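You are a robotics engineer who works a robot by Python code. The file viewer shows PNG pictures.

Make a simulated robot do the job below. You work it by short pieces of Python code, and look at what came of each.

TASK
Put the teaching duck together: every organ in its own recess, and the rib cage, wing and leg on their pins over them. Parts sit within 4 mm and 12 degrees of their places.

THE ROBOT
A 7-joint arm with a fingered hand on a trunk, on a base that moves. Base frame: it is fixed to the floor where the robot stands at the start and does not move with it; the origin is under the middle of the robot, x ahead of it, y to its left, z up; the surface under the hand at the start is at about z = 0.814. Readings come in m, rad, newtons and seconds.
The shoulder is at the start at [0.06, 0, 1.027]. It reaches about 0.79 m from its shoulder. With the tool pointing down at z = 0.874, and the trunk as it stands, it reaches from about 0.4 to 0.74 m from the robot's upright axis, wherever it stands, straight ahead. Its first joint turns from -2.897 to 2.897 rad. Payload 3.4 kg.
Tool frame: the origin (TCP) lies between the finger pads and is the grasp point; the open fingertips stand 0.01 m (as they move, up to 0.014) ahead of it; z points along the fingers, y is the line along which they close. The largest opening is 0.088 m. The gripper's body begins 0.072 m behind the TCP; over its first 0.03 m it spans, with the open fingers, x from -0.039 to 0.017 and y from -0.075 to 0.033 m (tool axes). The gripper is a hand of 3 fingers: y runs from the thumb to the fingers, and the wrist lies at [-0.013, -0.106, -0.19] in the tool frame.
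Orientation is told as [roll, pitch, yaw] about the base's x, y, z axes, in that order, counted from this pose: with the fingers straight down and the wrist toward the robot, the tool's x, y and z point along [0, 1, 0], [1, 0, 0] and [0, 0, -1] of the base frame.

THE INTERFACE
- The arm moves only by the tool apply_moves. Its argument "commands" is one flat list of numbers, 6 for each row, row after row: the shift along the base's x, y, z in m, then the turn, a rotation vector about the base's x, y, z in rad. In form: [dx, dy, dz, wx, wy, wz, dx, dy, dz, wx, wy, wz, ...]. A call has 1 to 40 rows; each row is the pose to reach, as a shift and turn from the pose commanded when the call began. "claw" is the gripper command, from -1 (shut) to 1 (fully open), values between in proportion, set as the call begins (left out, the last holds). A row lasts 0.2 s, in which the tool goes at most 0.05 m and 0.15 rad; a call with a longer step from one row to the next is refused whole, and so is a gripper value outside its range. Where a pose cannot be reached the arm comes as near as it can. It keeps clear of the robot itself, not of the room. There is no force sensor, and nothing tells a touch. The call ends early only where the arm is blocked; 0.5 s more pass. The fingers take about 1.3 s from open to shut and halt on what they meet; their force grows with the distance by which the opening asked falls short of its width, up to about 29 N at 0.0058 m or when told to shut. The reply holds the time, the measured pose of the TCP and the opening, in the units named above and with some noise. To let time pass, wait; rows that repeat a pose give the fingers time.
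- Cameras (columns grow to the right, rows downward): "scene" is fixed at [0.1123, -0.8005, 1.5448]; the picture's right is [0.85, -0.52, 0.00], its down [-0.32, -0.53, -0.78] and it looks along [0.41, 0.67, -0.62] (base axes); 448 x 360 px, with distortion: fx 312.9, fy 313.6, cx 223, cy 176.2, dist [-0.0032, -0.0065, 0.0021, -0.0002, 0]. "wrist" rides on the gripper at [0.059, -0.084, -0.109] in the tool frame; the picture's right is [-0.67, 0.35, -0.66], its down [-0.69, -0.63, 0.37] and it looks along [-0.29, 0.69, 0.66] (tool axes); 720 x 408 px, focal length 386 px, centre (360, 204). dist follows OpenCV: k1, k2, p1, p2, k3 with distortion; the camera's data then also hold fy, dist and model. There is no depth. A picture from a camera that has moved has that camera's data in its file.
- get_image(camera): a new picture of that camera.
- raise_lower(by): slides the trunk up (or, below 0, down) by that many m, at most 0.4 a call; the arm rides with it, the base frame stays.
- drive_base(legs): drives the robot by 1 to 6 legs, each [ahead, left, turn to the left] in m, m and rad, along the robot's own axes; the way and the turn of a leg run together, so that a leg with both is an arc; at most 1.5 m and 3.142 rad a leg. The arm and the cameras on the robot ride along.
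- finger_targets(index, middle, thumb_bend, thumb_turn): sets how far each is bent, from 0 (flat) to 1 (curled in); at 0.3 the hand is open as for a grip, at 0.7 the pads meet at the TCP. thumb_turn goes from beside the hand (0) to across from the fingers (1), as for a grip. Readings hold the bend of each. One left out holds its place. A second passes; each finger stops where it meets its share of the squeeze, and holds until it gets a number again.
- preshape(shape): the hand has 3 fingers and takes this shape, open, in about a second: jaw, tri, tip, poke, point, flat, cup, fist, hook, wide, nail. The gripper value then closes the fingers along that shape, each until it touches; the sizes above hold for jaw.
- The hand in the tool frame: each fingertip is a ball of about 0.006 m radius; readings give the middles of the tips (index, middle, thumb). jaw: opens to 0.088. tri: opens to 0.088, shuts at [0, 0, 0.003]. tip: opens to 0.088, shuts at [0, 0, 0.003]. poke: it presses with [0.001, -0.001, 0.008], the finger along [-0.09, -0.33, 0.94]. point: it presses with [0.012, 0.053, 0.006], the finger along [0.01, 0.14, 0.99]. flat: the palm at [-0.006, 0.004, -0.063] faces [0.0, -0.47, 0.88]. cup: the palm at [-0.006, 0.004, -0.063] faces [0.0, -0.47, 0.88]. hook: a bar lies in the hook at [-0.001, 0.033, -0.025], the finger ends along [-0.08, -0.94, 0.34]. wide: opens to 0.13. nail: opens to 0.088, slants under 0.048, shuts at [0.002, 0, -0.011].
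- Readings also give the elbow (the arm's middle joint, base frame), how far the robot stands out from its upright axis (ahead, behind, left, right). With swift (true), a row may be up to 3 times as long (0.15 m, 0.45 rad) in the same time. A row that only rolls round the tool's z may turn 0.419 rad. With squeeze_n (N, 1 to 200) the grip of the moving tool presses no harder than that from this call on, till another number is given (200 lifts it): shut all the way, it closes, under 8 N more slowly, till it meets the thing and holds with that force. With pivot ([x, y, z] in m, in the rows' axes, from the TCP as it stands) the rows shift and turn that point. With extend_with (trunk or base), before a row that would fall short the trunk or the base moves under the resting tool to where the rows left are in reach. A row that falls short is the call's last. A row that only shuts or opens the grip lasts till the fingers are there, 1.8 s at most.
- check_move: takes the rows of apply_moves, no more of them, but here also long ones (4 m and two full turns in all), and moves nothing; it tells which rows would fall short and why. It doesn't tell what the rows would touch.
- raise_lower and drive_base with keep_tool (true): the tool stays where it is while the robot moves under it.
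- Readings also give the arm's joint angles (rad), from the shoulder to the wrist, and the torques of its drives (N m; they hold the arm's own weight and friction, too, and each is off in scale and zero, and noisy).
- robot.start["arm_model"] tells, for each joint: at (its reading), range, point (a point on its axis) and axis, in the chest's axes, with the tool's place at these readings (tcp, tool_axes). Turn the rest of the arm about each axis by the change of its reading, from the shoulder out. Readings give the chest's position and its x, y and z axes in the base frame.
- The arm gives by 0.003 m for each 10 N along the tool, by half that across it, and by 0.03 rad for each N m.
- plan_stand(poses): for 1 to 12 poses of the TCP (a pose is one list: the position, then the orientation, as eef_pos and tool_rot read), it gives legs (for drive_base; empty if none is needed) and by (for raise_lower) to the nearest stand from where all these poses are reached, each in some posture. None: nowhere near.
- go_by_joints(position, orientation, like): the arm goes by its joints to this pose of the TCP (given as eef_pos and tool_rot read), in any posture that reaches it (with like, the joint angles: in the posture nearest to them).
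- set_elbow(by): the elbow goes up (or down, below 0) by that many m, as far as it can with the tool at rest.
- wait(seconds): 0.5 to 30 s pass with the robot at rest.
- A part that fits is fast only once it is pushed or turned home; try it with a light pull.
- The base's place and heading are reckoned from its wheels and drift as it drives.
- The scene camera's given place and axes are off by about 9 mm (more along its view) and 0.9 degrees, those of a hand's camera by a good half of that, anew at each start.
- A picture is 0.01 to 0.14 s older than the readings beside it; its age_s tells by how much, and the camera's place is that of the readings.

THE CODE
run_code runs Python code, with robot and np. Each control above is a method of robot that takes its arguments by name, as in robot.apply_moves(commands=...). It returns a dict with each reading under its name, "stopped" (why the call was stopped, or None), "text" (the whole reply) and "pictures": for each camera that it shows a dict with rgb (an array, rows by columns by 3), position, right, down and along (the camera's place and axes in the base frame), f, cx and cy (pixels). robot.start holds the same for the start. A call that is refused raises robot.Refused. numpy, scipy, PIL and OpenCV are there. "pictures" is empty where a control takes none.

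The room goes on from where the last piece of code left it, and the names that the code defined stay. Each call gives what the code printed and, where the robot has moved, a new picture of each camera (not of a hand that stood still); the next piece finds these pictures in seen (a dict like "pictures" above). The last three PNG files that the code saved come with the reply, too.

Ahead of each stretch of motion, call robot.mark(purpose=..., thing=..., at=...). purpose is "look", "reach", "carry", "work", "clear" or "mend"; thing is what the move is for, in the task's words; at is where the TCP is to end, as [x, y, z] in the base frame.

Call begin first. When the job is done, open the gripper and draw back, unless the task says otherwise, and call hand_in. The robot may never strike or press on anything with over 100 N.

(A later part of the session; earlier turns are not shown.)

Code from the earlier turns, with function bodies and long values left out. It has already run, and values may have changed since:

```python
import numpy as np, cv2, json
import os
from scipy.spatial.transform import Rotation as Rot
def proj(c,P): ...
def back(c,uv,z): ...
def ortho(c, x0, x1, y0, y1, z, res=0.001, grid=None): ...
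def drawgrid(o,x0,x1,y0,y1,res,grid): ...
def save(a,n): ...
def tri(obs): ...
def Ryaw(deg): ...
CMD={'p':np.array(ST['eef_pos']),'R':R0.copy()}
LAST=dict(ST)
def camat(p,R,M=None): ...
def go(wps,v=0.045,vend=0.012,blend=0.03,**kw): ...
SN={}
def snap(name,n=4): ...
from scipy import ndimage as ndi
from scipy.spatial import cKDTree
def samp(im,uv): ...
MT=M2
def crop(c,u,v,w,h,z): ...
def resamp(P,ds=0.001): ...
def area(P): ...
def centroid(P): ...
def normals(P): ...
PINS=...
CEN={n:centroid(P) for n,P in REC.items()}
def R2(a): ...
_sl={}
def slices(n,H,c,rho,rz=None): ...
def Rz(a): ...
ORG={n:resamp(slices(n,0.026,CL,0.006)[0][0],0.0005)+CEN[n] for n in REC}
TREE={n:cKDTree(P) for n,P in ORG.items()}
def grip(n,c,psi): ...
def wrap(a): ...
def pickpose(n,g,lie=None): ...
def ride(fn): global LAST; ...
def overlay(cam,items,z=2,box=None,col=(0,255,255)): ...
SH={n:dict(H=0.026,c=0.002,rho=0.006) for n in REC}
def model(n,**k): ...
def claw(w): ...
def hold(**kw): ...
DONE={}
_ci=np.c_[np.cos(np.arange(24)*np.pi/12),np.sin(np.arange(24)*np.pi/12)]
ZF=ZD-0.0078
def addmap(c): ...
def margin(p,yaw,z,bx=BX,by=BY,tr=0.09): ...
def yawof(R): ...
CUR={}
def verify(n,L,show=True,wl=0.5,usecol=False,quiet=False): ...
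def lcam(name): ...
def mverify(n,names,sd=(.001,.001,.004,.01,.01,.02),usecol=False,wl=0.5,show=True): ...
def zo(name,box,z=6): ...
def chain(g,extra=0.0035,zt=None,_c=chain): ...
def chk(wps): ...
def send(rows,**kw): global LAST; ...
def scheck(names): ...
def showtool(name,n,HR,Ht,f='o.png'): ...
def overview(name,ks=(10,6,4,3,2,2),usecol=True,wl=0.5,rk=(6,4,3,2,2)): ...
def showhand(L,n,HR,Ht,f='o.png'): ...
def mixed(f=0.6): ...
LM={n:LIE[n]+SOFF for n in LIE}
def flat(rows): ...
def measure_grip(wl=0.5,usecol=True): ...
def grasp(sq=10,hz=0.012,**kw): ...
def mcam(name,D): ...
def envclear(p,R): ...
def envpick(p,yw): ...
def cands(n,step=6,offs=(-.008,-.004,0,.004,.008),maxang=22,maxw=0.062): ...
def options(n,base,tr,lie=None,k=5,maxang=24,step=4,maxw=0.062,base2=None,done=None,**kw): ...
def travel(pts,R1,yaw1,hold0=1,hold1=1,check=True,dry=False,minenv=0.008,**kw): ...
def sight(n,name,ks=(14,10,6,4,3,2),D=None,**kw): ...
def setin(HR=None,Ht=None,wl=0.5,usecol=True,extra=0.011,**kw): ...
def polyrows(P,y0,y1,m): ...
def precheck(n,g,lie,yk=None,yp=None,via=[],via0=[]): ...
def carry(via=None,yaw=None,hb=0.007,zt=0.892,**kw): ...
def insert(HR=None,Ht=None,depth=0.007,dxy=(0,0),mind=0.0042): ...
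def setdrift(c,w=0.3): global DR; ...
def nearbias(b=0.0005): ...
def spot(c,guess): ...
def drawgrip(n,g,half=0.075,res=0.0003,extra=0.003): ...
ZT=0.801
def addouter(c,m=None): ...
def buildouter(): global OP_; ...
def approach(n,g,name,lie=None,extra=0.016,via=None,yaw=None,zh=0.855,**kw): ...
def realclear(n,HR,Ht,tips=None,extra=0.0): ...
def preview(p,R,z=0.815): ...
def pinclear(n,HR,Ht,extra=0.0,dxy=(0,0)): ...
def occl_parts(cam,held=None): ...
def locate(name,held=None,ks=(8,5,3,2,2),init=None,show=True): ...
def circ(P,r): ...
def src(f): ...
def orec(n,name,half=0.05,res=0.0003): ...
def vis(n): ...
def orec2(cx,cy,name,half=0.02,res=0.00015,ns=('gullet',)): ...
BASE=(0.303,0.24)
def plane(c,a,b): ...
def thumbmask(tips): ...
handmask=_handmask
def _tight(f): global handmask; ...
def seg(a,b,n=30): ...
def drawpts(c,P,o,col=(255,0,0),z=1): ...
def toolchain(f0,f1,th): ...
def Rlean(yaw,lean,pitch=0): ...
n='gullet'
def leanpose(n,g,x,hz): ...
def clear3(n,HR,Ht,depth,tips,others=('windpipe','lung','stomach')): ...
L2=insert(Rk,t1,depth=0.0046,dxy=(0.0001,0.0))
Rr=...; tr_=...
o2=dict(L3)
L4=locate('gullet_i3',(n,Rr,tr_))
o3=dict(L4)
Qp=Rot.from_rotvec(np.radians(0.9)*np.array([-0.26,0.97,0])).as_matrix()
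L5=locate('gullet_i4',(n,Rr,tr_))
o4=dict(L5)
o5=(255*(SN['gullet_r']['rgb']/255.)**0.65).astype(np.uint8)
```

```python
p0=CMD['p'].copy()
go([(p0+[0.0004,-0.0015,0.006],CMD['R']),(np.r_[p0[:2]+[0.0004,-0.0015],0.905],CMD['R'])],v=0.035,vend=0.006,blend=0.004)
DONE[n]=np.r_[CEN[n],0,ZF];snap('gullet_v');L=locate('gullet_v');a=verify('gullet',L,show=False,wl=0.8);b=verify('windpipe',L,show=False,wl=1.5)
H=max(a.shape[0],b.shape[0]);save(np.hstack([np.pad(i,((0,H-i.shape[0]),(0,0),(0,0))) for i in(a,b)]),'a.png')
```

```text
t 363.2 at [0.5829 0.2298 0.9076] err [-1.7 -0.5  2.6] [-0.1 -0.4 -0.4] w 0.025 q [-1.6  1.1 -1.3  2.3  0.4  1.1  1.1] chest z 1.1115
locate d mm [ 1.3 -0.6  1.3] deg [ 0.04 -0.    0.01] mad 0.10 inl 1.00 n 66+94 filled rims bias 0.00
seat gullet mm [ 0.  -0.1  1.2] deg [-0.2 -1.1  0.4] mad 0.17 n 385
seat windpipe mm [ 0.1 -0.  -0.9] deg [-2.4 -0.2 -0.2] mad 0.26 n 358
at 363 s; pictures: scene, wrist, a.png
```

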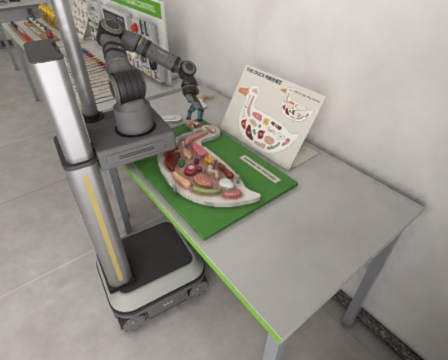

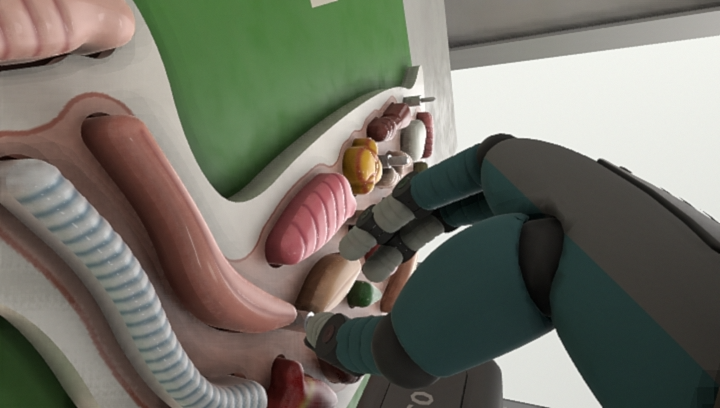

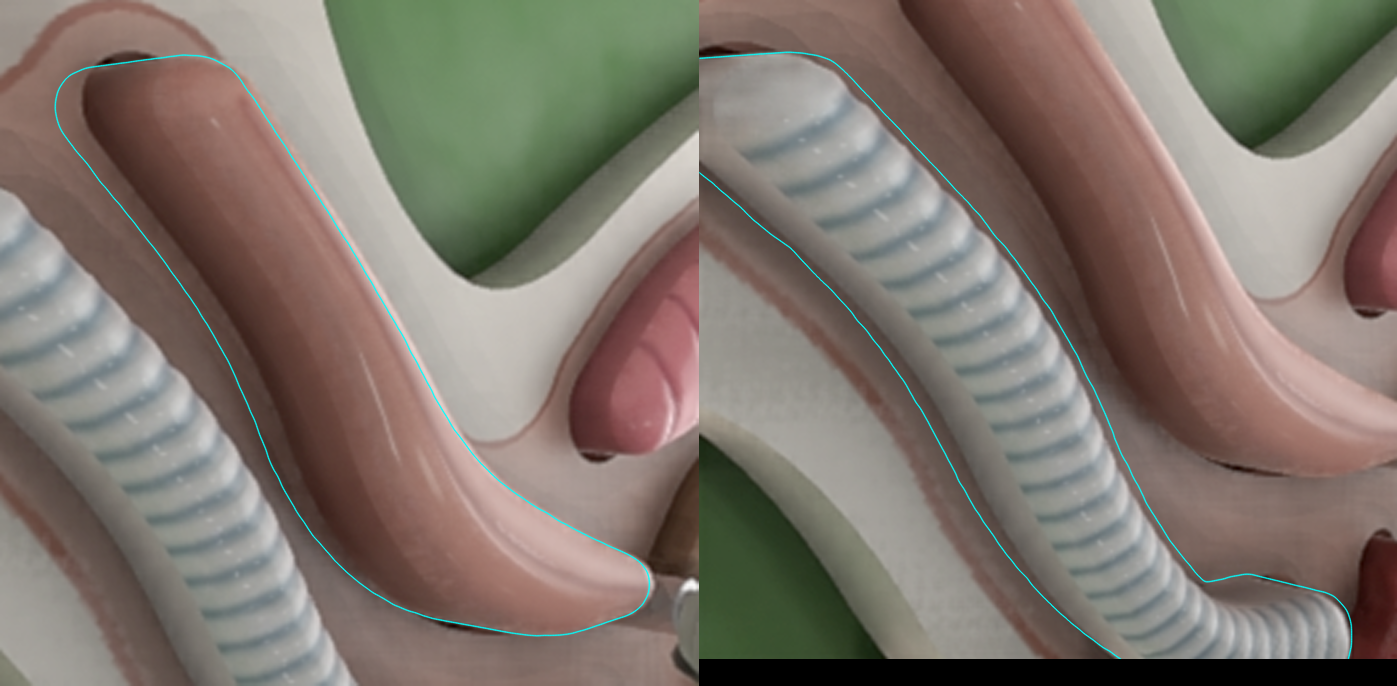

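```python
setdrift(L)
Dd=[-0.0018,0.002,0]
def anycam(name):
    if 'loc' in SN[name]: return lcam(name)
    if name in('cloaca_h','cloaca_g','egg_h','egg_g','gullet_h','gullet_g'): c=mcam(name,[0.0015,0.0023,0])
    elif name in('d0','d1') or name.split('_')[0] in('oviduct','pancreas','intestine'): c=mcam(name,Dd)
    else: c=mcam(name,[0,0,0])
    c['name']=name;return c
for nm,P0 in (('rib',(0.385,0.62)),('wing',(0.56,0.49)),('leg',(0.81,0.56))):
    out=[]
    for name in SN:
        try:c=anycam(name)
        except Exception as e: continue
        P=np.array([[P0[0]+a,P0[1]+b,0.81] for a in(-.05,0,.05) for b in(-.025,0,.025)])
        if ((P-c['position'])@c['along']).min()<0.03: continue
        uv=proj(c,P);ok=(uv[:,0]>2)&(uv[:,0]<717)&(uv[:,1]>2)&(uv[:,1]<405);ok&=samp(c['mask'],uv)<0.01
        if ok.mean()>0.3: out.append((name,round(float(ok.mean()),1),round(float(np.linalg.norm(P[4]-c['position'])),2)))
    print(nm,sorted(out,key=lambda a:a[2]))
```

```text
drift [0.9 1. ] -0.37 dz 2.9
rib [('d1', 1.0, 0.36), ('tongue_g', 1.0, 1.22), ('tongue_h', 0.7, 1.23)]
wing [('oviduct_h', 0.3, 0.25), ('d1', 0.8, 0.35), ('s0', 0.7, 0.47), ('liver_v', 0.3, 0.49), ('cloaca_v', 0.3, 0.75)]
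leg [('gullet_h', 0.3, 0.24), ('d0', 1.0, 0.31), ('tongue_v', 0.6, 0.39), ('cloaca_i', 1.0, 0.86), ('cloaca_o', 1.0, 0.87), ('cloaca_v', 1.0, 0.88)]
at 363 s; pictures: none, as the robot has not moved
```

```python
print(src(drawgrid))
def oview(name,x0,x1,y0,y1,z,res):
    c=anycam(name);o=ortho(c,x0,x1,y0,y1,z,res,grid=0.02);cv2.putText(o,name,(4,30),0,0.6,(255,255,0),1);return o
save(np.hstack([oview('d1',0.30,0.50,0.56,0.68,0.812,0.0003),oview('d1',0.46,0.66,0.42,0.56,0.812,0.0003),oview('d0',0.46,0.66,0.42,0.56,0.812,0.0003)]),'a.png')
save(np.vstack([np.hstack([SN[k]['rgb'] for k in ks]) for ks in (('oviduct_h','intestine_h'),('tongue_v','s0'),('oviduct_g','intestine_g'))]),'b.png')
save(np.hstack([oview('d0',0.74,0.94,0.48,0.68,0.812,0.0003),oview('tongue_v',0.74,0.94,0.48,0.68,0.812,0.0003)]),'c.png')
```

```text
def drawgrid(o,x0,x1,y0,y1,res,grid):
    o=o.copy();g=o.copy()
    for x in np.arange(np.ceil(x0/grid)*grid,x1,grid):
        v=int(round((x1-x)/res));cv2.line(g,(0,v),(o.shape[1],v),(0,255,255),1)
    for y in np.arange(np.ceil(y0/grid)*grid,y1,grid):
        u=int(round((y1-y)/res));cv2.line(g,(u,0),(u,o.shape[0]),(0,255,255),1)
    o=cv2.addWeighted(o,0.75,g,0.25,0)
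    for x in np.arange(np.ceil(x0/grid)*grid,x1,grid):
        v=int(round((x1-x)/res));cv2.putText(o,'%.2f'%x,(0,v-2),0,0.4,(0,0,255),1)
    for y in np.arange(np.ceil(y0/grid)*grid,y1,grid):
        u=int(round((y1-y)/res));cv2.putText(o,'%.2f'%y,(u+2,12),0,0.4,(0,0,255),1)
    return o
at 363 s; pictures: a.png, b.png, c.png
```

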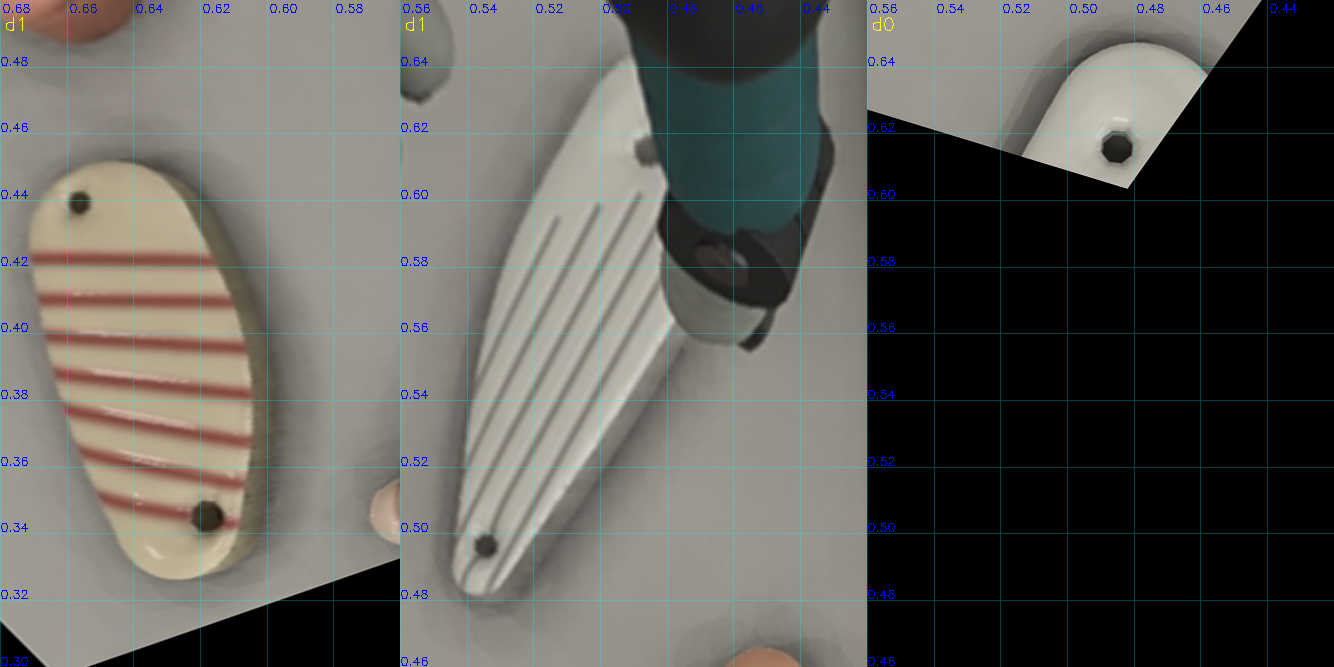

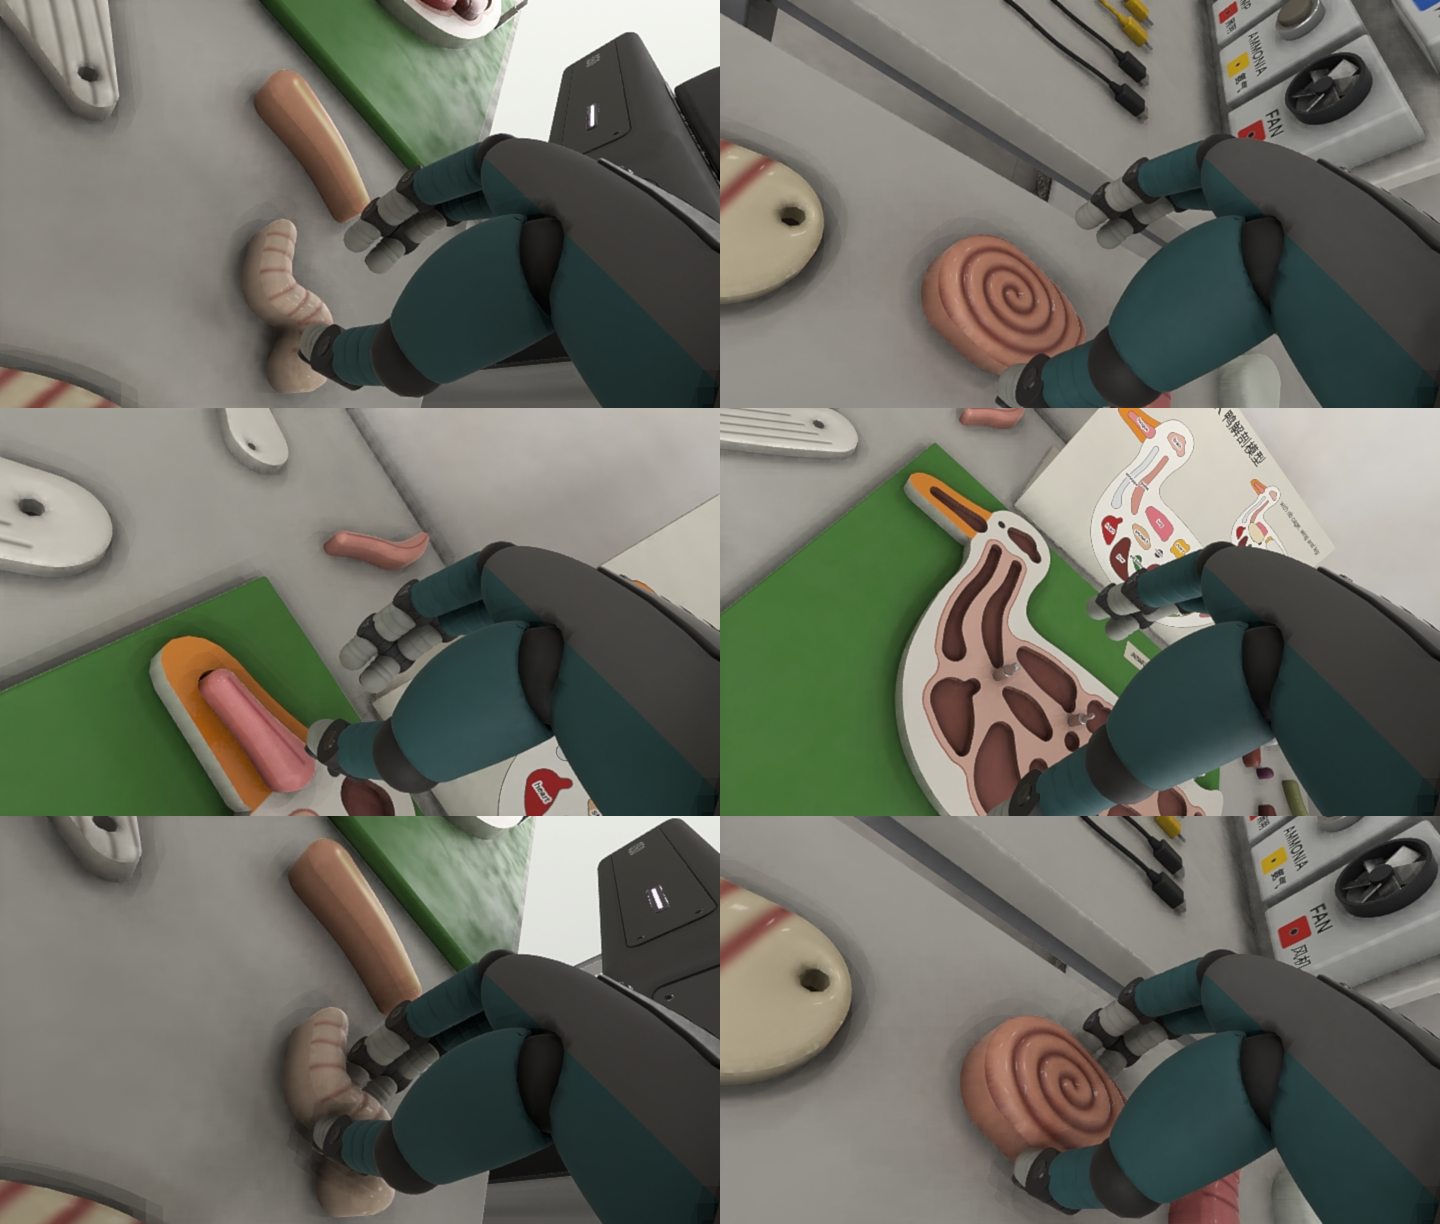

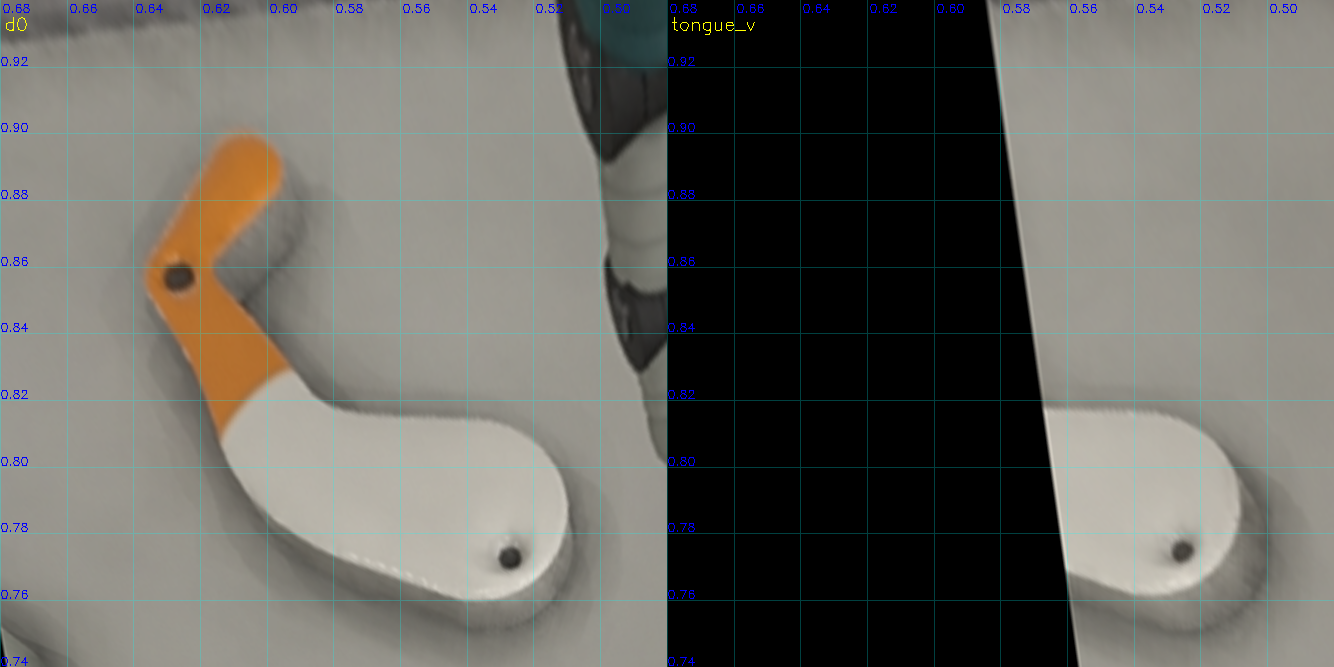

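```python
def holectr(c,uv,r=14,frac=0.5):
    u,v=uv;g=cv2.getRectSubPix(c['rgb'],(2*r+1,2*r+1),(u,v)).astype(np.float32)[...,0];g=cv2.resize(g,None,fx=4,fy=4,interpolation=cv2.INTER_CUBIC)
    m0=g.shape[0]//2;hi=np.percentile(g,65);lo=np.percentile(g[m0-12:m0+12,m0-12:m0+12],30);lab,k=ndi.label(g<lo+(hi-lo)*frac);m=lab==lab[m0,m0]
    m=ndi.binary_fill_holes(m);yy,xx=np.nonzero(m);return np.array([(xx.mean()+.5)/4-.5-r+u,(yy.mean()+.5)/4-.5-r+v])
OBS={'rib_n':[('d1',(203,103),8),('intestine_h',(73,215),20),('intestine_g',(94,164),24)],
 'wing_n':[('d1',(243,246),8),('oviduct_h',(89,74),18)],
 'wing_k':[('d0',(37,379),24),('tongue_v',(32,99),20),('s0',(99,16),12)],
 'leg_n':[('d0',(289,191),9),('tongue_v',(251,38),9)],
 'leg_k':[('d0',(309,71),9),('cloaca_h',(423,98),7)]}
for k,v in OBS.items():
    ob=[(anycam(a),holectr(anycam(a),uv,r)) for a,uv,r in v];P,e=tri(ob);print(k,np.round(P,4),e,[np.round(back(c,uv,0.813)[:2],4) for c,uv in ob])
save(np.hstack([crop(anycam('intestine_g'),0,60,150,220,4),crop(anycam('tongue_v'),0,0,150,220,4)]),'a.png')
os.remove('b.png');os.remove('c.png')
```

```text
rib_n [0.4394 0.656  0.8118] [array([0.2, 0.5]), array([-0.8, -0.4]), array([ 0.6, -0.9])] [array([0.4389, 0.6554]), array([0.4398, 0.6555]), array([0.4396, 0.655 ])]
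wing_n [0.4957 0.5338 0.8129] [array([-0.1, -0. ]), array([-0.1, -0.1])] [array([0.4957, 0.5338]), array([0.4956, 0.5339])]
wing_k [0.6168 0.4839 0.8117] [array([4.4, 1. ]), array([-1., -1.]), array([-1.3, -0.1])] [array([0.6156, 0.485 ]), array([0.6166, 0.4826]), array([0.6167, 0.4827])]
leg_n [0.776  0.5274 0.8094] [array([ 1.3, -0.3]), array([-1.2,  0.2])] [array([0.7717, 0.5267]), array([0.7736, 0.5247])]
leg_k [0.8557 0.6258 0.8126] [array([-0.1,  0.1]), array([ 0.1, -0.2])] [array([0.8555, 0.6257]), array([0.8546, 0.6261])]
at 363 s; pictures: a.png
```

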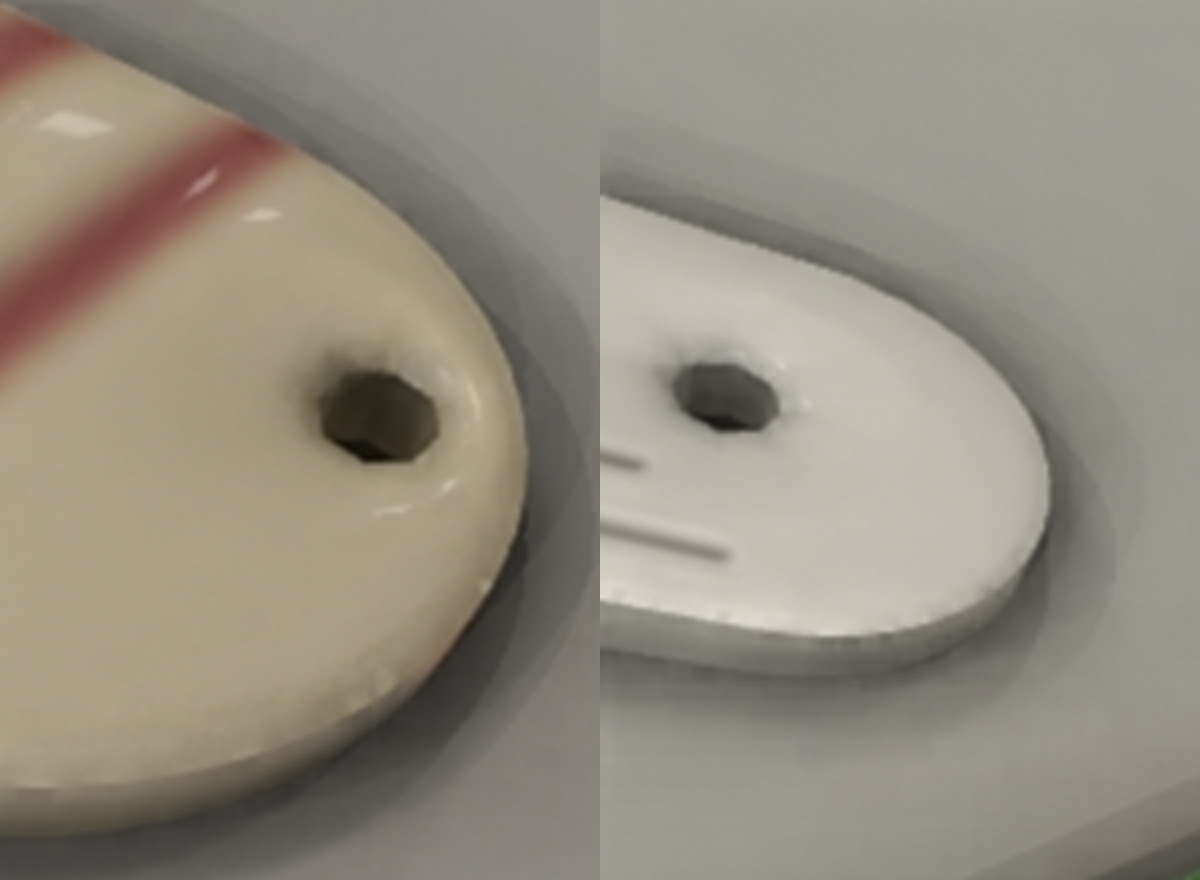

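```python
save(np.hstack([oview(k,0.46,0.66,0.42,0.56,0.8125,0.0003) for k in ('tongue_v','s0','oviduct_h')]),'a.png')
c=anycam('e0');save(crop(c,520,0,200,130,5),'b.png')
```

```text
at 363 s; pictures: a.png, b.png
```

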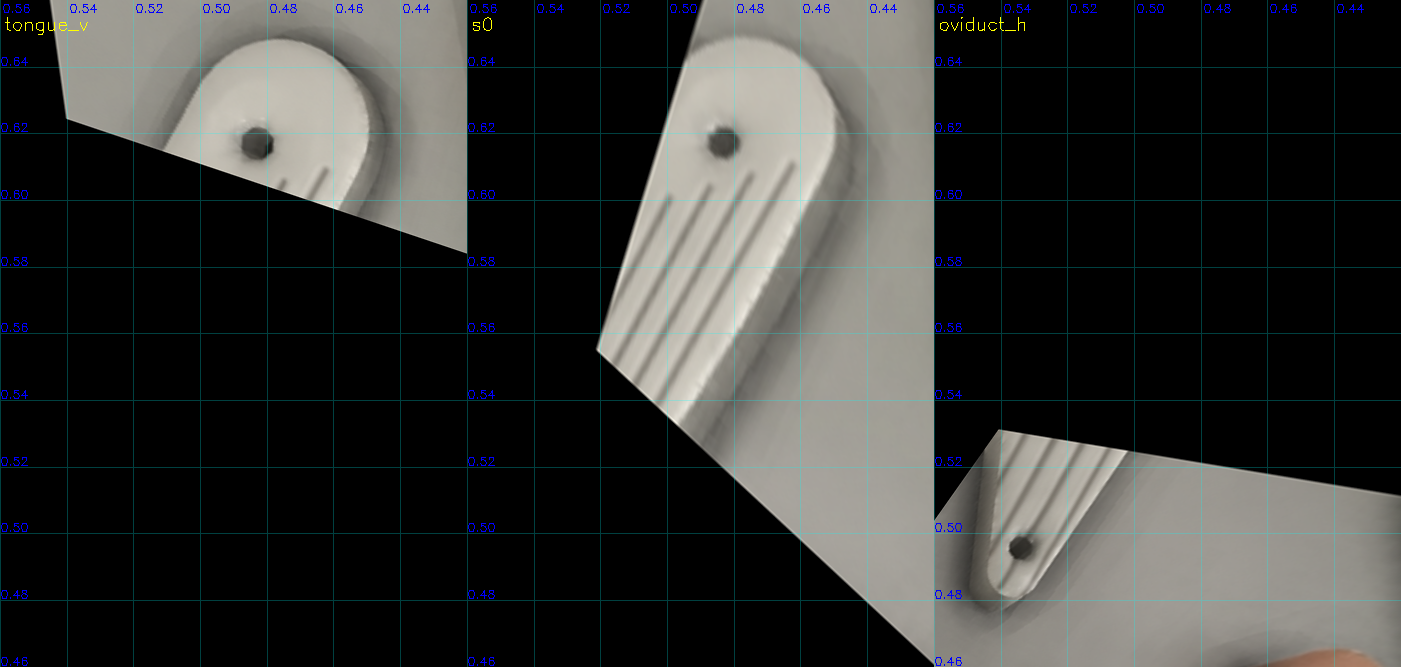

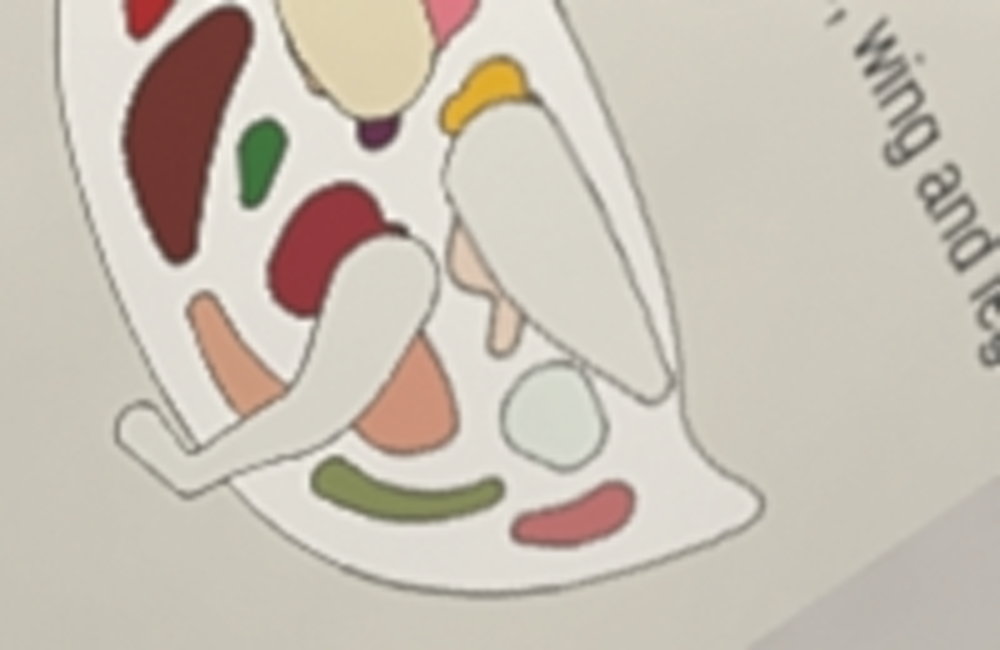

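```python
from scipy.interpolate import splprep,splev
def px2(P,x1,y1,off=0,res=0.0003): P=np.array(P,float);return np.c_[x1-P[:,1]*res,y1-(P[:,0]-off)*res]
def closed(P,k=3):
    t,u=splprep(np.vstack([P,P[:1]]).T,s=0,per=1,k=k);Q=resamp(np.array(splev(np.linspace(0,1,800,endpoint=False),t)).T,0.001);return Q if area(Q)>0 else Q[::-1]
RAW={}
RAW['rib']=closed(px2([(110,162),(75,169),(45,191),(31,222),(31,260),(38,300),(52,370),(75,450),(100,505),(118,545),(145,572),(180,579),(215,570),(238,540),(247,490),(251,420),(248,360),(237,305),(217,258),(190,205),(160,172)],0.50,0.68))
w1=px2([(503,585),(480,596),(460,587),(453,562),(460,500),(470,420),(487,315),(521,215),(572,130)],0.66,0.56,400)
w2=px2([(205,80),(240,49),(282,39),(325,51),(357,82),(368,122),(362,165),(338,208)],0.66,0.56,0)+[-0.0008,0.0015]
w3=px2([(770,275),(725,350),(678,422)],0.66,0.56,467)+[-0.0008,0.0015]
w4=px2([(595,450),(545,523)],0.66,0.56,400)
RAW['wing']=closed(np.vstack([w1,w2,w3,w4]))
RAW['leg']=closed(px2([(245,132),(270,141),(282,168),(274,195),(240,232),(218,258),(214,268),(222,282),(255,325),(292,372),(320,400),(360,413),(430,418),(490,421),(535,443),(562,482),(567,525),(555,562),(520,592),(475,600),(430,589),(380,570),(320,547),(270,514),(238,474),(220,438),(196,370),(170,322),(150,292),(147,272),(160,245),(190,190),(215,148)],0.94,0.68))
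HOL={'rib':dict(k=np.array([0.345,0.618]),n=np.array([0.4393,0.6558])),'wing':dict(k=np.array([0.6157,0.4847]),n=np.array([0.4957,0.5338])),'leg':dict(k=np.array([0.8557,0.6258]),n=np.array([0.7722,0.5268]))}
COV={}
def ang(v): return np.arctan2(v[1],v[0])
for c_ in RAW:
    k,n_=HOL[c_]['k'],HOL[c_]['n'];K_,N_=np.array(PINS[c_+'_k']),np.array(PINS[c_+'_n']);th=ang(n_-k)-ang(N_-K_)
    COV[c_]=(RAW[c_]-(k+n_)/2)@R2(-th).T+(K_+N_)/2;CEN[c_]=centroid(COV[c_]);LM[c_]=np.r_[(k+n_)/2+R2(th)@(CEN[c_]-(K_+N_)/2),th]
    print(c_,'spacing %.1f vs %.1f'%(np.linalg.norm(n_-k)*1e3,np.linalg.norm(N_-K_)*1e3),'cen',np.round(CEN[c_],4),'lie',np.round(LM[c_][:2],4),round(wrap(np.degrees(th)),1),'area cm2 %.1f'%(area(COV[c_])*1e4))
def layout(x0=0.34,x1=0.68,y0=-0.2,y1=0.27,res=0.0004):
    o=np.full((int((x1-x0)/res),int((y1-y0)/res),3),255,np.uint8);T=lambda P:np.round(np.c_[(y1-P[:,1])/res,(x1-P[:,0])/res]).astype(np.int32)
    for m in ORG:
        if m not in COV: cv2.polylines(o,[T(ORG[m])],True,(190,190,190),1,cv2.LINE_AA)
    for m in COV: cv2.polylines(o,[T(COV[m])],True,(200,0,0),1,cv2.LINE_AA);cv2.circle(o,tuple(int(a) for a in T(CEN[m][None])[0]),3,(200,0,0),-1)
    for k,p in PINS.items(): cv2.circle(o,tuple(int(a) for a in T(np.array([p]))[0]),int((0.004 if k[-1]=='k' else 0.0025)/res),(0,0,255),1)
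    return o,T
save(layout()[0],'a.png');os.remove('b.png')
```

```text
rib spacing 101.6 vs 102.0 cen [0.534  0.1422] lie [0.391  0.6361] 101.9 area cm2 61.4
wing spacing 129.7 vs 128.2 cen [ 0.5769 -0.0173] lie [0.5743 0.501 ] -125.2 area cm2 75.9
leg spacing 129.5 vs 130.1 cen [ 0.4554 -0.0075] lie [0.8121 0.5753] -143.0 area cm2 63.6
at 363 s; pictures: a.png
```

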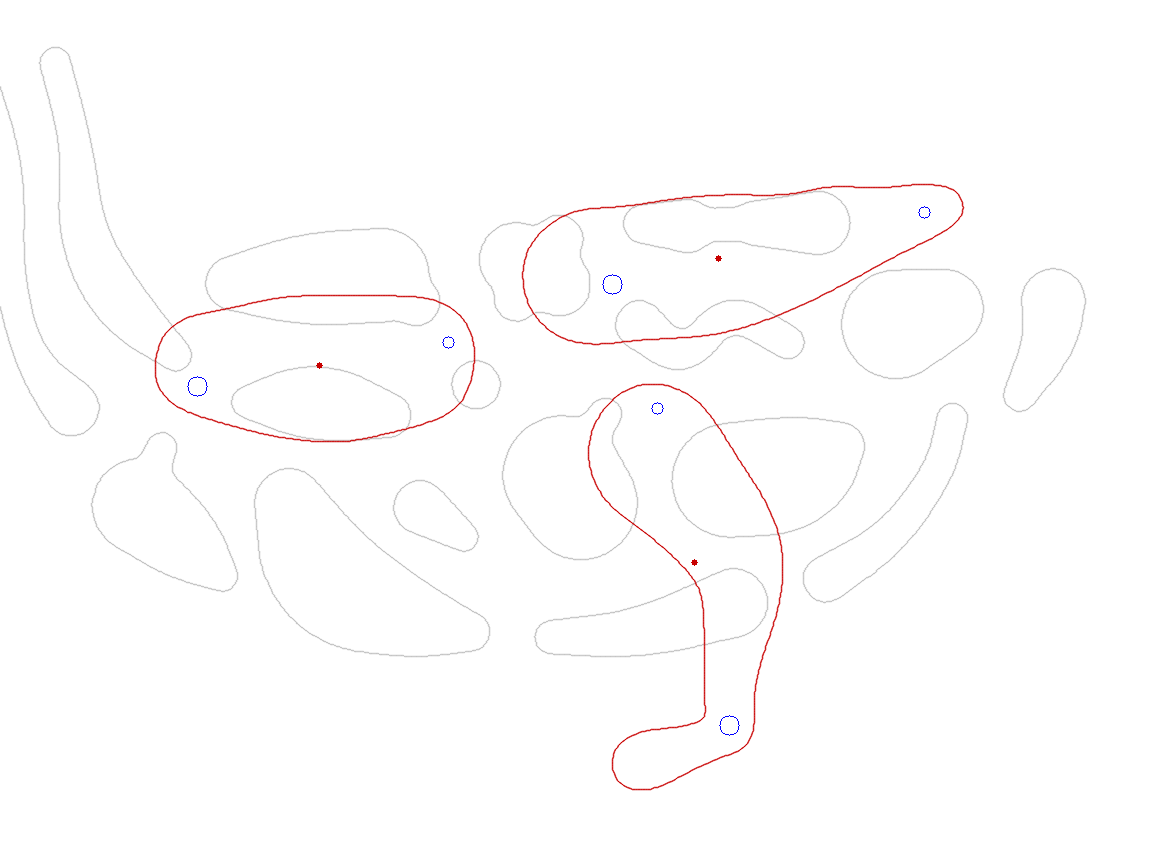

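```python
def pinviews(k,m=8,maxd=0.26):
    P0=np.r_[PINS[k],0.868];out=[]
    for name in SN:
        if 'loc' in SN[name]:
            c=lcam(name)
            if (P0-c['position'])@c['along']<0.03: continue
            uv=proj(c,P0);d=np.linalg.norm(P0-c['position'])
            if 20<uv[0]<700 and 20<uv[1]<388 and c['mask'][int(uv[1]),int(uv[0])]==0 and d<maxd: out.append((d,name))
    out.sort();seen_=set();res=[]
    for d,name in out:
        key=name.split('_')[0]
        if key not in seen_: seen_.add(key);res.append(name)
    return res[:m]
def pinmod(k,top=0.870,ch=0.0014,chh=0.003):
    r=0.004 if k.endswith('k') else 0.0025
    return [np.c_[_ci*a,np.full(24,h)] for a,h in [(r,0.854),(r,top-chh),(r-ch,top)]]
def pintile(k,name,S=190):
    c=lcam(name);P0=np.r_[PINS[k],0.862];d=(P0-c['position'])@c['along'];uv=proj(c,P0);h=int(386*0.016/d)+1;u0,v0=int(uv[0])-h,int(uv[1])-h
    o=dict(c);o['rgb']=(255*(c['rgb']/255.)**0.8).astype(np.uint8);X=pinmod(k)
    im=overlay(o,[proj(c,X[2]+np.r_[PINS[k],0]),(proj(c,np.c_[_ci*0.006+PINS[k],np.full(24,0.854)]),(255,255,0))],S/(2*h),(u0,v0,u0+2*h,v0+2*h));im=cv2.resize(im,(S,S));cv2.putText(im,k+' '+name,(2,12),0,0.4,(0,255,0),1);return im
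rows=[]
for k in PINS:
    t=[pintile(k,v) for v in pinviews(k,7)];t+=[np.zeros((190,190,3),np.uint8)]*(7-len(t));rows.append(np.hstack(t))
save(np.vstack(rows),'a.png')
```

```text
at 363 s; pictures: a.png
```

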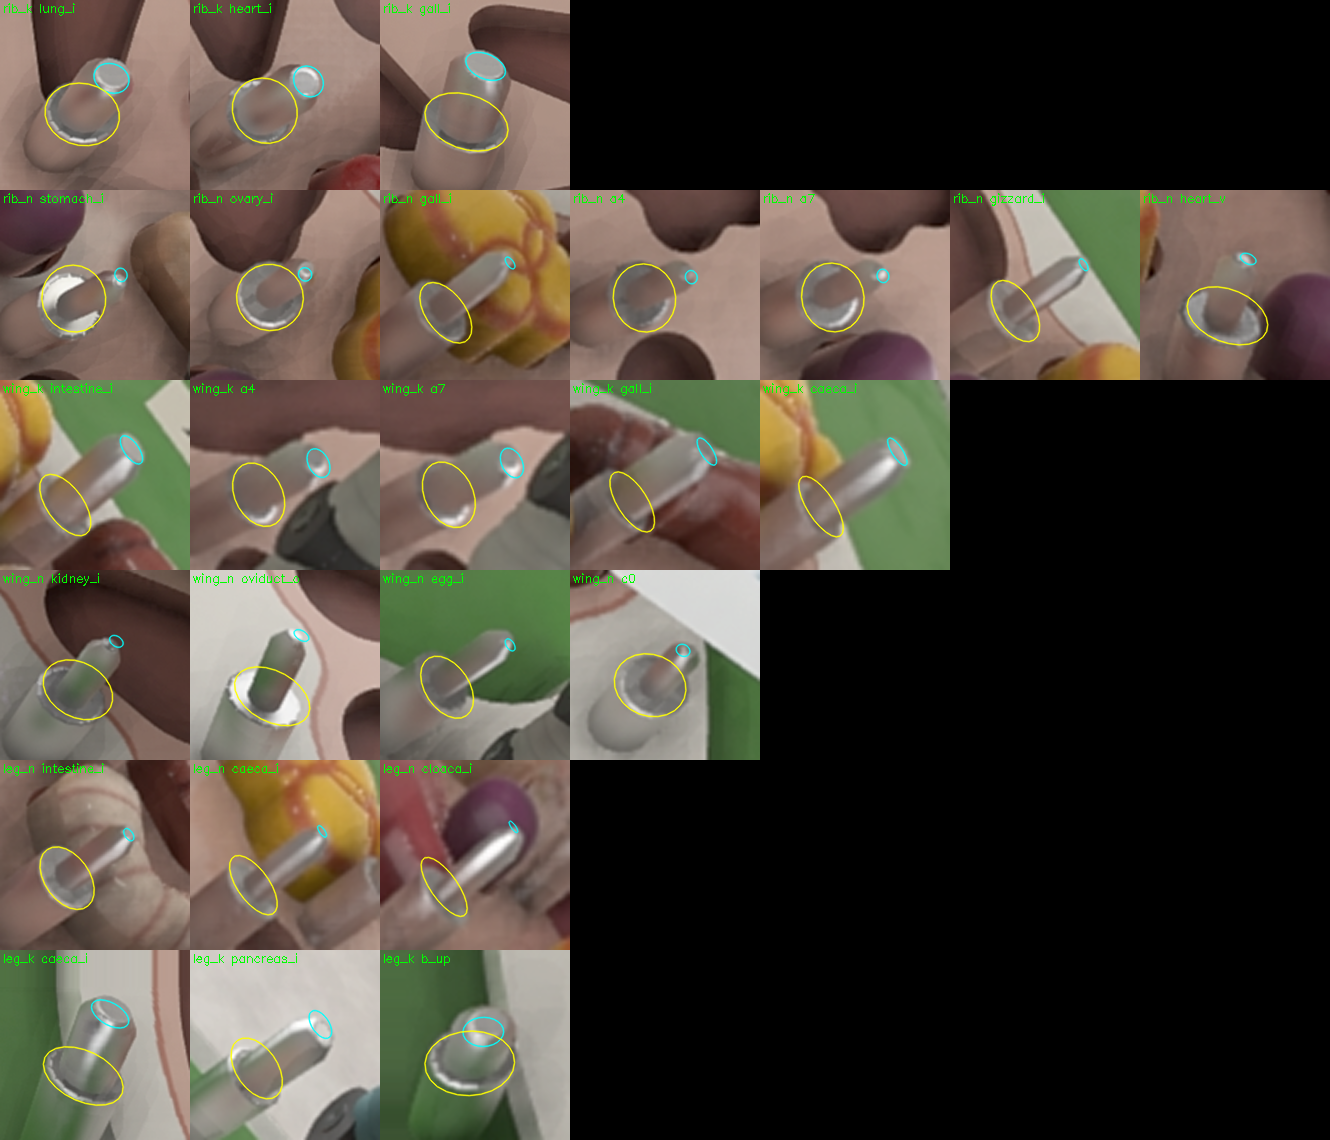

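```python
def tile2uv(k,name,t,S=190):
    c=lcam(name);P0=np.r_[PINS[k],0.862];d=(P0-c['position'])@c['along'];uv=proj(c,P0);h=int(386*0.016/d)+1;u0,v0=int(uv[0])-h,int(uv[1])-h
    return c,(np.array(t)+.5)*2*h/S-.5+[u0,v0]
print(tri([tile2uv('wing_n',a,t) for a,t in [('kidney_i',(111,74)),('oviduct_o',(107,63)),('egg_i',(127,68)),('c0',(113,82))]]))
print(tri([tile2uv('wing_n',a,t) for a,t in [('kidney_i',(73,122)),('oviduct_o',(77,126)),('egg_i',(64,111)),('c0',(79,117))]]))
for c_ in COV:
    ORG[c_]=resamp(COV[c_],0.0005);TREE[c_]=cKDTree(ORG[c_])
GC={}
for c_ in COV:
    cm=centroid(ORG[c_]);out=[]
    for a in range(0,360,3):
        psi=np.radians(a);v=np.array([-np.sin(psi),np.cos(psi)])
        for o in (-.012,-.008,-.004,0,.004,.008,.012):
            g=grip(c_,cm+v*(0.001+o),psi)
            if g is None or g['w']>0.066:continue
            an=g['ang'];q=max(abs(an[2]),abs(an[:2].mean()),np.abs(an[:2]).max()*0.6)
            g.update(q=q,off=o,a=a,score=q/10+abs(o)/0.008+abs(g['t'][0]-g['t'][1])/0.004+np.linalg.norm(g['c']-cm)/0.02);out.append(g)
    out.sort(key=lambda g:g['score']);u=[]
    for g in out:
        if all(abs(wrap(g['a']-h['a']))>60 for h in u):u.append(g)
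    GC[c_]=u[:2];CUR[c_+'_all']=out
    for g in u[:2]:
        p,yw=pickpose(c_,g,LM[c_]);print(c_,'place',wrap(g['a']),'pick %.0f'%wrap(yw),'o%.0f w%.0f'%(g['off']*1e3,g['w']*1e3),np.round(g['ang']),np.round(g['t']*1e3,1),'env %.0f'%(envpick(p,yw)*1e3))
        print('    ',' '.join('%s:%.0f/%.0f'%(B,margin(p,yw,0.81,*B,0.087)*1e3,margin(g['c'],g['a'],0.865,*B,0.087)*1e3) for B in [(0.303,0.24),(0.26,0.26),(0.21,0.26),(0.17,0.26),(0.135,0.24)]))
ALLG={c_:CUR[c_+'_all'] for c_ in COV}
```

```text
(array([ 0.59591067, -0.099841  ,  0.86972139]), [array([ 0.6, -0.4]), array([-0.7,  0.8]), array([0.5, 1.5]), array([ 1.4, -0.4])])
(array([ 0.59590635, -0.09987994,  0.85330352]), [array([0.5, 0.2]), array([0.1, 0.3]), array([0.3, 1.6]), array([ 1.7, -0.2])])
rib place 0 pick 102 o0 w58 [2. 2. 2.] [ 35.1  35.3 -35.2] env 398
     (0.303, 0.24):69/-109 (0.26, 0.26):62/-68 (0.21, 0.26):83/-32 (0.17, 0.26):104/-0 (0.135, 0.24):141/20
rib place 177 pick -81 o0 w58 [ 2. -3. -2.] [ 35.3  35.1 -35.2] env 449
     (0.303, 0.24):32/-40 (0.26, 0.26):52/3 (0.21, 0.26):48/53 (0.17, 0.26):41/52 (0.135, 0.24):14/41
wing place 6 pick -119 o0 w55 [ 0. -5. -4.] [ 33.8  33.  -33.4] env 247
     (0.303, 0.24):33/64 (0.26, 0.26):50/100 (0.21, 0.26):46/125 (0.17, 0.26):19/149 (0.135, 0.24):-19/157
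wing place -171 pick 64 o0 w55 [ 5. -0.  6.] [ 32.8  33.7 -33.3] env 238
     (0.303, 0.24):10/76 (0.26, 0.26):31/118 (0.21, 0.26):73/77 (0.17, 0.26):109/41 (0.135, 0.24):148/18
leg place 132 pick -11 o0 w43 [-11.   7.  12.] [ 27.4  27.1 -27.3] env 115
     (0.303, 0.24):78/50 (0.26, 0.26):62/42 (0.21, 0.26):24/26 (0.17, 0.26):-7/15 (0.135, 0.24):-47/29
leg place -60 pick 157 o0 w41 [ -0. -16. -12.] [ 27.4  25.4 -26.4] env 15
     (0.303, 0.24):-67/-57 (0.26, 0.26):-96/-25 (0.21, 0.26):-142/-2 (0.17, 0.26):-178/22 (0.135, 0.24):-218/33
at 363 s; pictures: none, as the robot has not moved
```

```python
PINS['wing_n']=(0.5959,-0.0998)
c_='wing';k,n_=HOL[c_]['k'],HOL[c_]['n'];K_,N_=np.array(PINS[c_+'_k']),np.array(PINS[c_+'_n']);th=ang(n_-k)-ang(N_-K_)
COV[c_]=(RAW[c_]-(k+n_)/2)@R2(-th).T+(K_+N_)/2;CEN[c_]=centroid(COV[c_]);LM[c_]=np.r_[(k+n_)/2+R2(th)@(CEN[c_]-(K_+N_)/2),th];ORG[c_]=resamp(COV[c_],0.0005);TREE[c_]=cKDTree(ORG[c_])
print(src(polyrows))
def P3(x,y,z): return np.array([x,y,z],float)
def seq(B,part):
    sh=np.r_[np.array(BASE)-B,0];rows=[];y0=yawof(CMD['R'])
    def leg_(pts,a,b,m): return [(p+sh,R) for p,R in polyrows(pts,a,b,m)]
    rib=P3(.391,.636,.91);ribq=P3(.534,.142,.92);wi=P3(.574,.501,.91);wq=P3(.577,-.017,.92);lg=P3(.812,.575,.91);lq=P3(.455,-.008,.92);dn=lambda p,z,y:(np.r_[p[:2],z]+sh,Ryaw(y))
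    rows+=leg_([CMD['p']-sh,P3(.49,.42,.92),rib],y0,-81,4)+[dn(rib,.81,-81)]+leg_([rib,P3(.50,.42,.92),ribq],-81,-183,5)+[dn(ribq,.864,-183)]
    rows+=leg_([ribq,wi],-183,-119,3)+[dn(wi,.81,-119)]+leg_([wi,P3(.62,.25,.92),wq],-119,6,6)+[dn(wq,.864,6)]
    if part>1:rows+=leg_([wq,P3(.66,.25,.92),lg],6,-11,4)+[dn(lg,.81,-11)]+leg_([lg,P3(.64,.28,.92),lq],-11,132,6)+[dn(lq,.864,132)]
    return rows
for B in [(0.21,0.26),(0.23,0.26)]:
    for part in (1,2):
        try:print(B,part,len(seq(np.array(B),part)),chk(seq(np.array(B),part))[:500])
        except Exception as e:print(B,part,e)
```

```text
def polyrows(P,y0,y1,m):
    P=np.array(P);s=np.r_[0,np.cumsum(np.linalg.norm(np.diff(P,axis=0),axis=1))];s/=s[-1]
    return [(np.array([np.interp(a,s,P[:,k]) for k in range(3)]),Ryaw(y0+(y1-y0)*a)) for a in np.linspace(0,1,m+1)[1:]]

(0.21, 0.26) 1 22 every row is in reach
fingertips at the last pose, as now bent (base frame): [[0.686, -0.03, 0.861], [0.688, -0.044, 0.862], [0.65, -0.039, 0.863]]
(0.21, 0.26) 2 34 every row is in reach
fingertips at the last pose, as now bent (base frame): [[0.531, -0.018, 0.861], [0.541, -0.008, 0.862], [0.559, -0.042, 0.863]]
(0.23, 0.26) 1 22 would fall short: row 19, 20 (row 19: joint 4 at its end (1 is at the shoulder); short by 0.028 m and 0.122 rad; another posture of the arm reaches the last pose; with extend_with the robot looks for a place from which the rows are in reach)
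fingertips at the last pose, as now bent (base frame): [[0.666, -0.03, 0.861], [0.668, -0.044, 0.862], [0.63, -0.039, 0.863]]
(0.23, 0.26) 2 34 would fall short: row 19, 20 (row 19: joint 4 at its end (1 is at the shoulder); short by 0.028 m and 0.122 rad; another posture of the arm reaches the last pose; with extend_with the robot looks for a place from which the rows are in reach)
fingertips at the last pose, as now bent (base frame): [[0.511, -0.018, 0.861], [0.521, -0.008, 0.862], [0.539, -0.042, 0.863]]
at 363 s; pictures: scene, wrist
```

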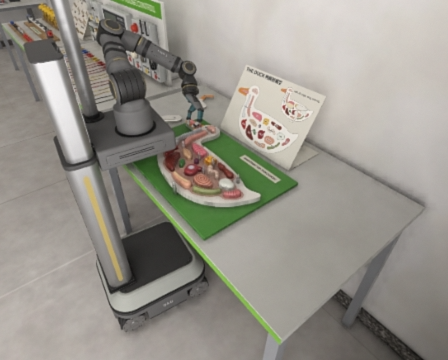

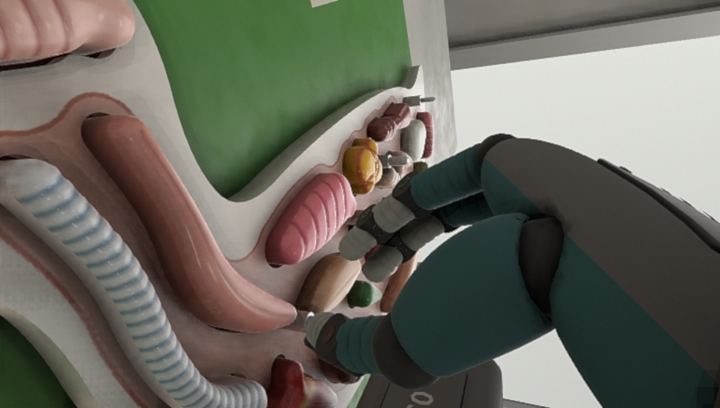

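```python
robot.mark(purpose='reach',thing='rib cage',at=[0.391,0.636,0.811])
r=ride(lambda:robot.drive_base(legs=[[-0.094,0.02,0.0]]))
snap('f0');L=locate('f0',ks=(14,10,6,4,3,2,2));setdrift(L);BASE=(0.21,0.26)
_slices0=slices
def slices(n,H,c,rho,rz=None):
    if n not in COV: return _slices0(n,H,c,rho,rz)
    key=(n,round(H,4),round(c,4),round(rho,4),id(COV[n]))
    if key in _sl:return _sl[key]
    P=resamp(COV[n]-CEN[n],0.0005);N=normals(P);out=[]
    for ins,h in [(0,0),(0,(H-rho)/2)]+[(1.6*rho*(1-np.cos(a)),H-rho+rho*np.sin(a)) for a in np.radians([0,30,60,90])]: out.append((P-N*(c+ins),h))
    _sl[key]=out;return out
for c_ in COV: SH[c_]=dict(H=0.0135,c=0.0,rho=0.0025)
def holes(n): return {k:np.array(PINS[n+'_'+k])-CEN[n] for k in 'kn'}
g=GC['rib'][1];p,yw=pickpose('rib',g,LM['rib']);ims=[]
tipsw=[[0.005,0.045,0.003],[-0.009,0.045,0.003],[0,-0.045,0.002]]
for dx,dy,z in [(0,0,0.845),(-0.015,0,0.855),(-0.025,-0.01,0.865),(0,0,0.811)]:
    R=Ryaw(yw);c=camat(np.r_[p,z]+R@[dx,dy,0],R,MT);o=np.repeat((200-handmask(tipsw)*120)[...,None],3,2).astype(np.uint8);c['rgb']=o
    Rw,tw=Rz(LM['rib'][2]),np.r_[LM['rib'][:2],ZT]
    its=[proj(c,model('rib')[2]@Rw.T+tw)]+[proj(c,np.c_[_ci*0.004+h,np.full(24,0.012)]@Rw.T+tw) for h in holes('rib').values()]
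    ims.append(overlay(c,its,1,col=(255,0,0)))
save(np.vstack([np.hstack(ims[:2]),np.hstack(ims[2:])]),'a.png')
```

```text
stopped None t 364.6 base [0.2076, 0.2629, 0.002] chest [0.2104 0.2619 1.1115] -0.0018 tcp [0.4913 0.2489 0.9067] err [-2.2 -2.2  1.7] [-0.12 -0.36 -0.46]
locate d mm [-0.9  0.5  1.8] deg [ 0.03 -0.    0.12] mad 0.11 inl 1.00 n 78+163 filled rims bias 0.01
drift [-2.2  0.2] -0.48 dz 3.1
at 365 s; pictures: scene, wrist, a.png
```

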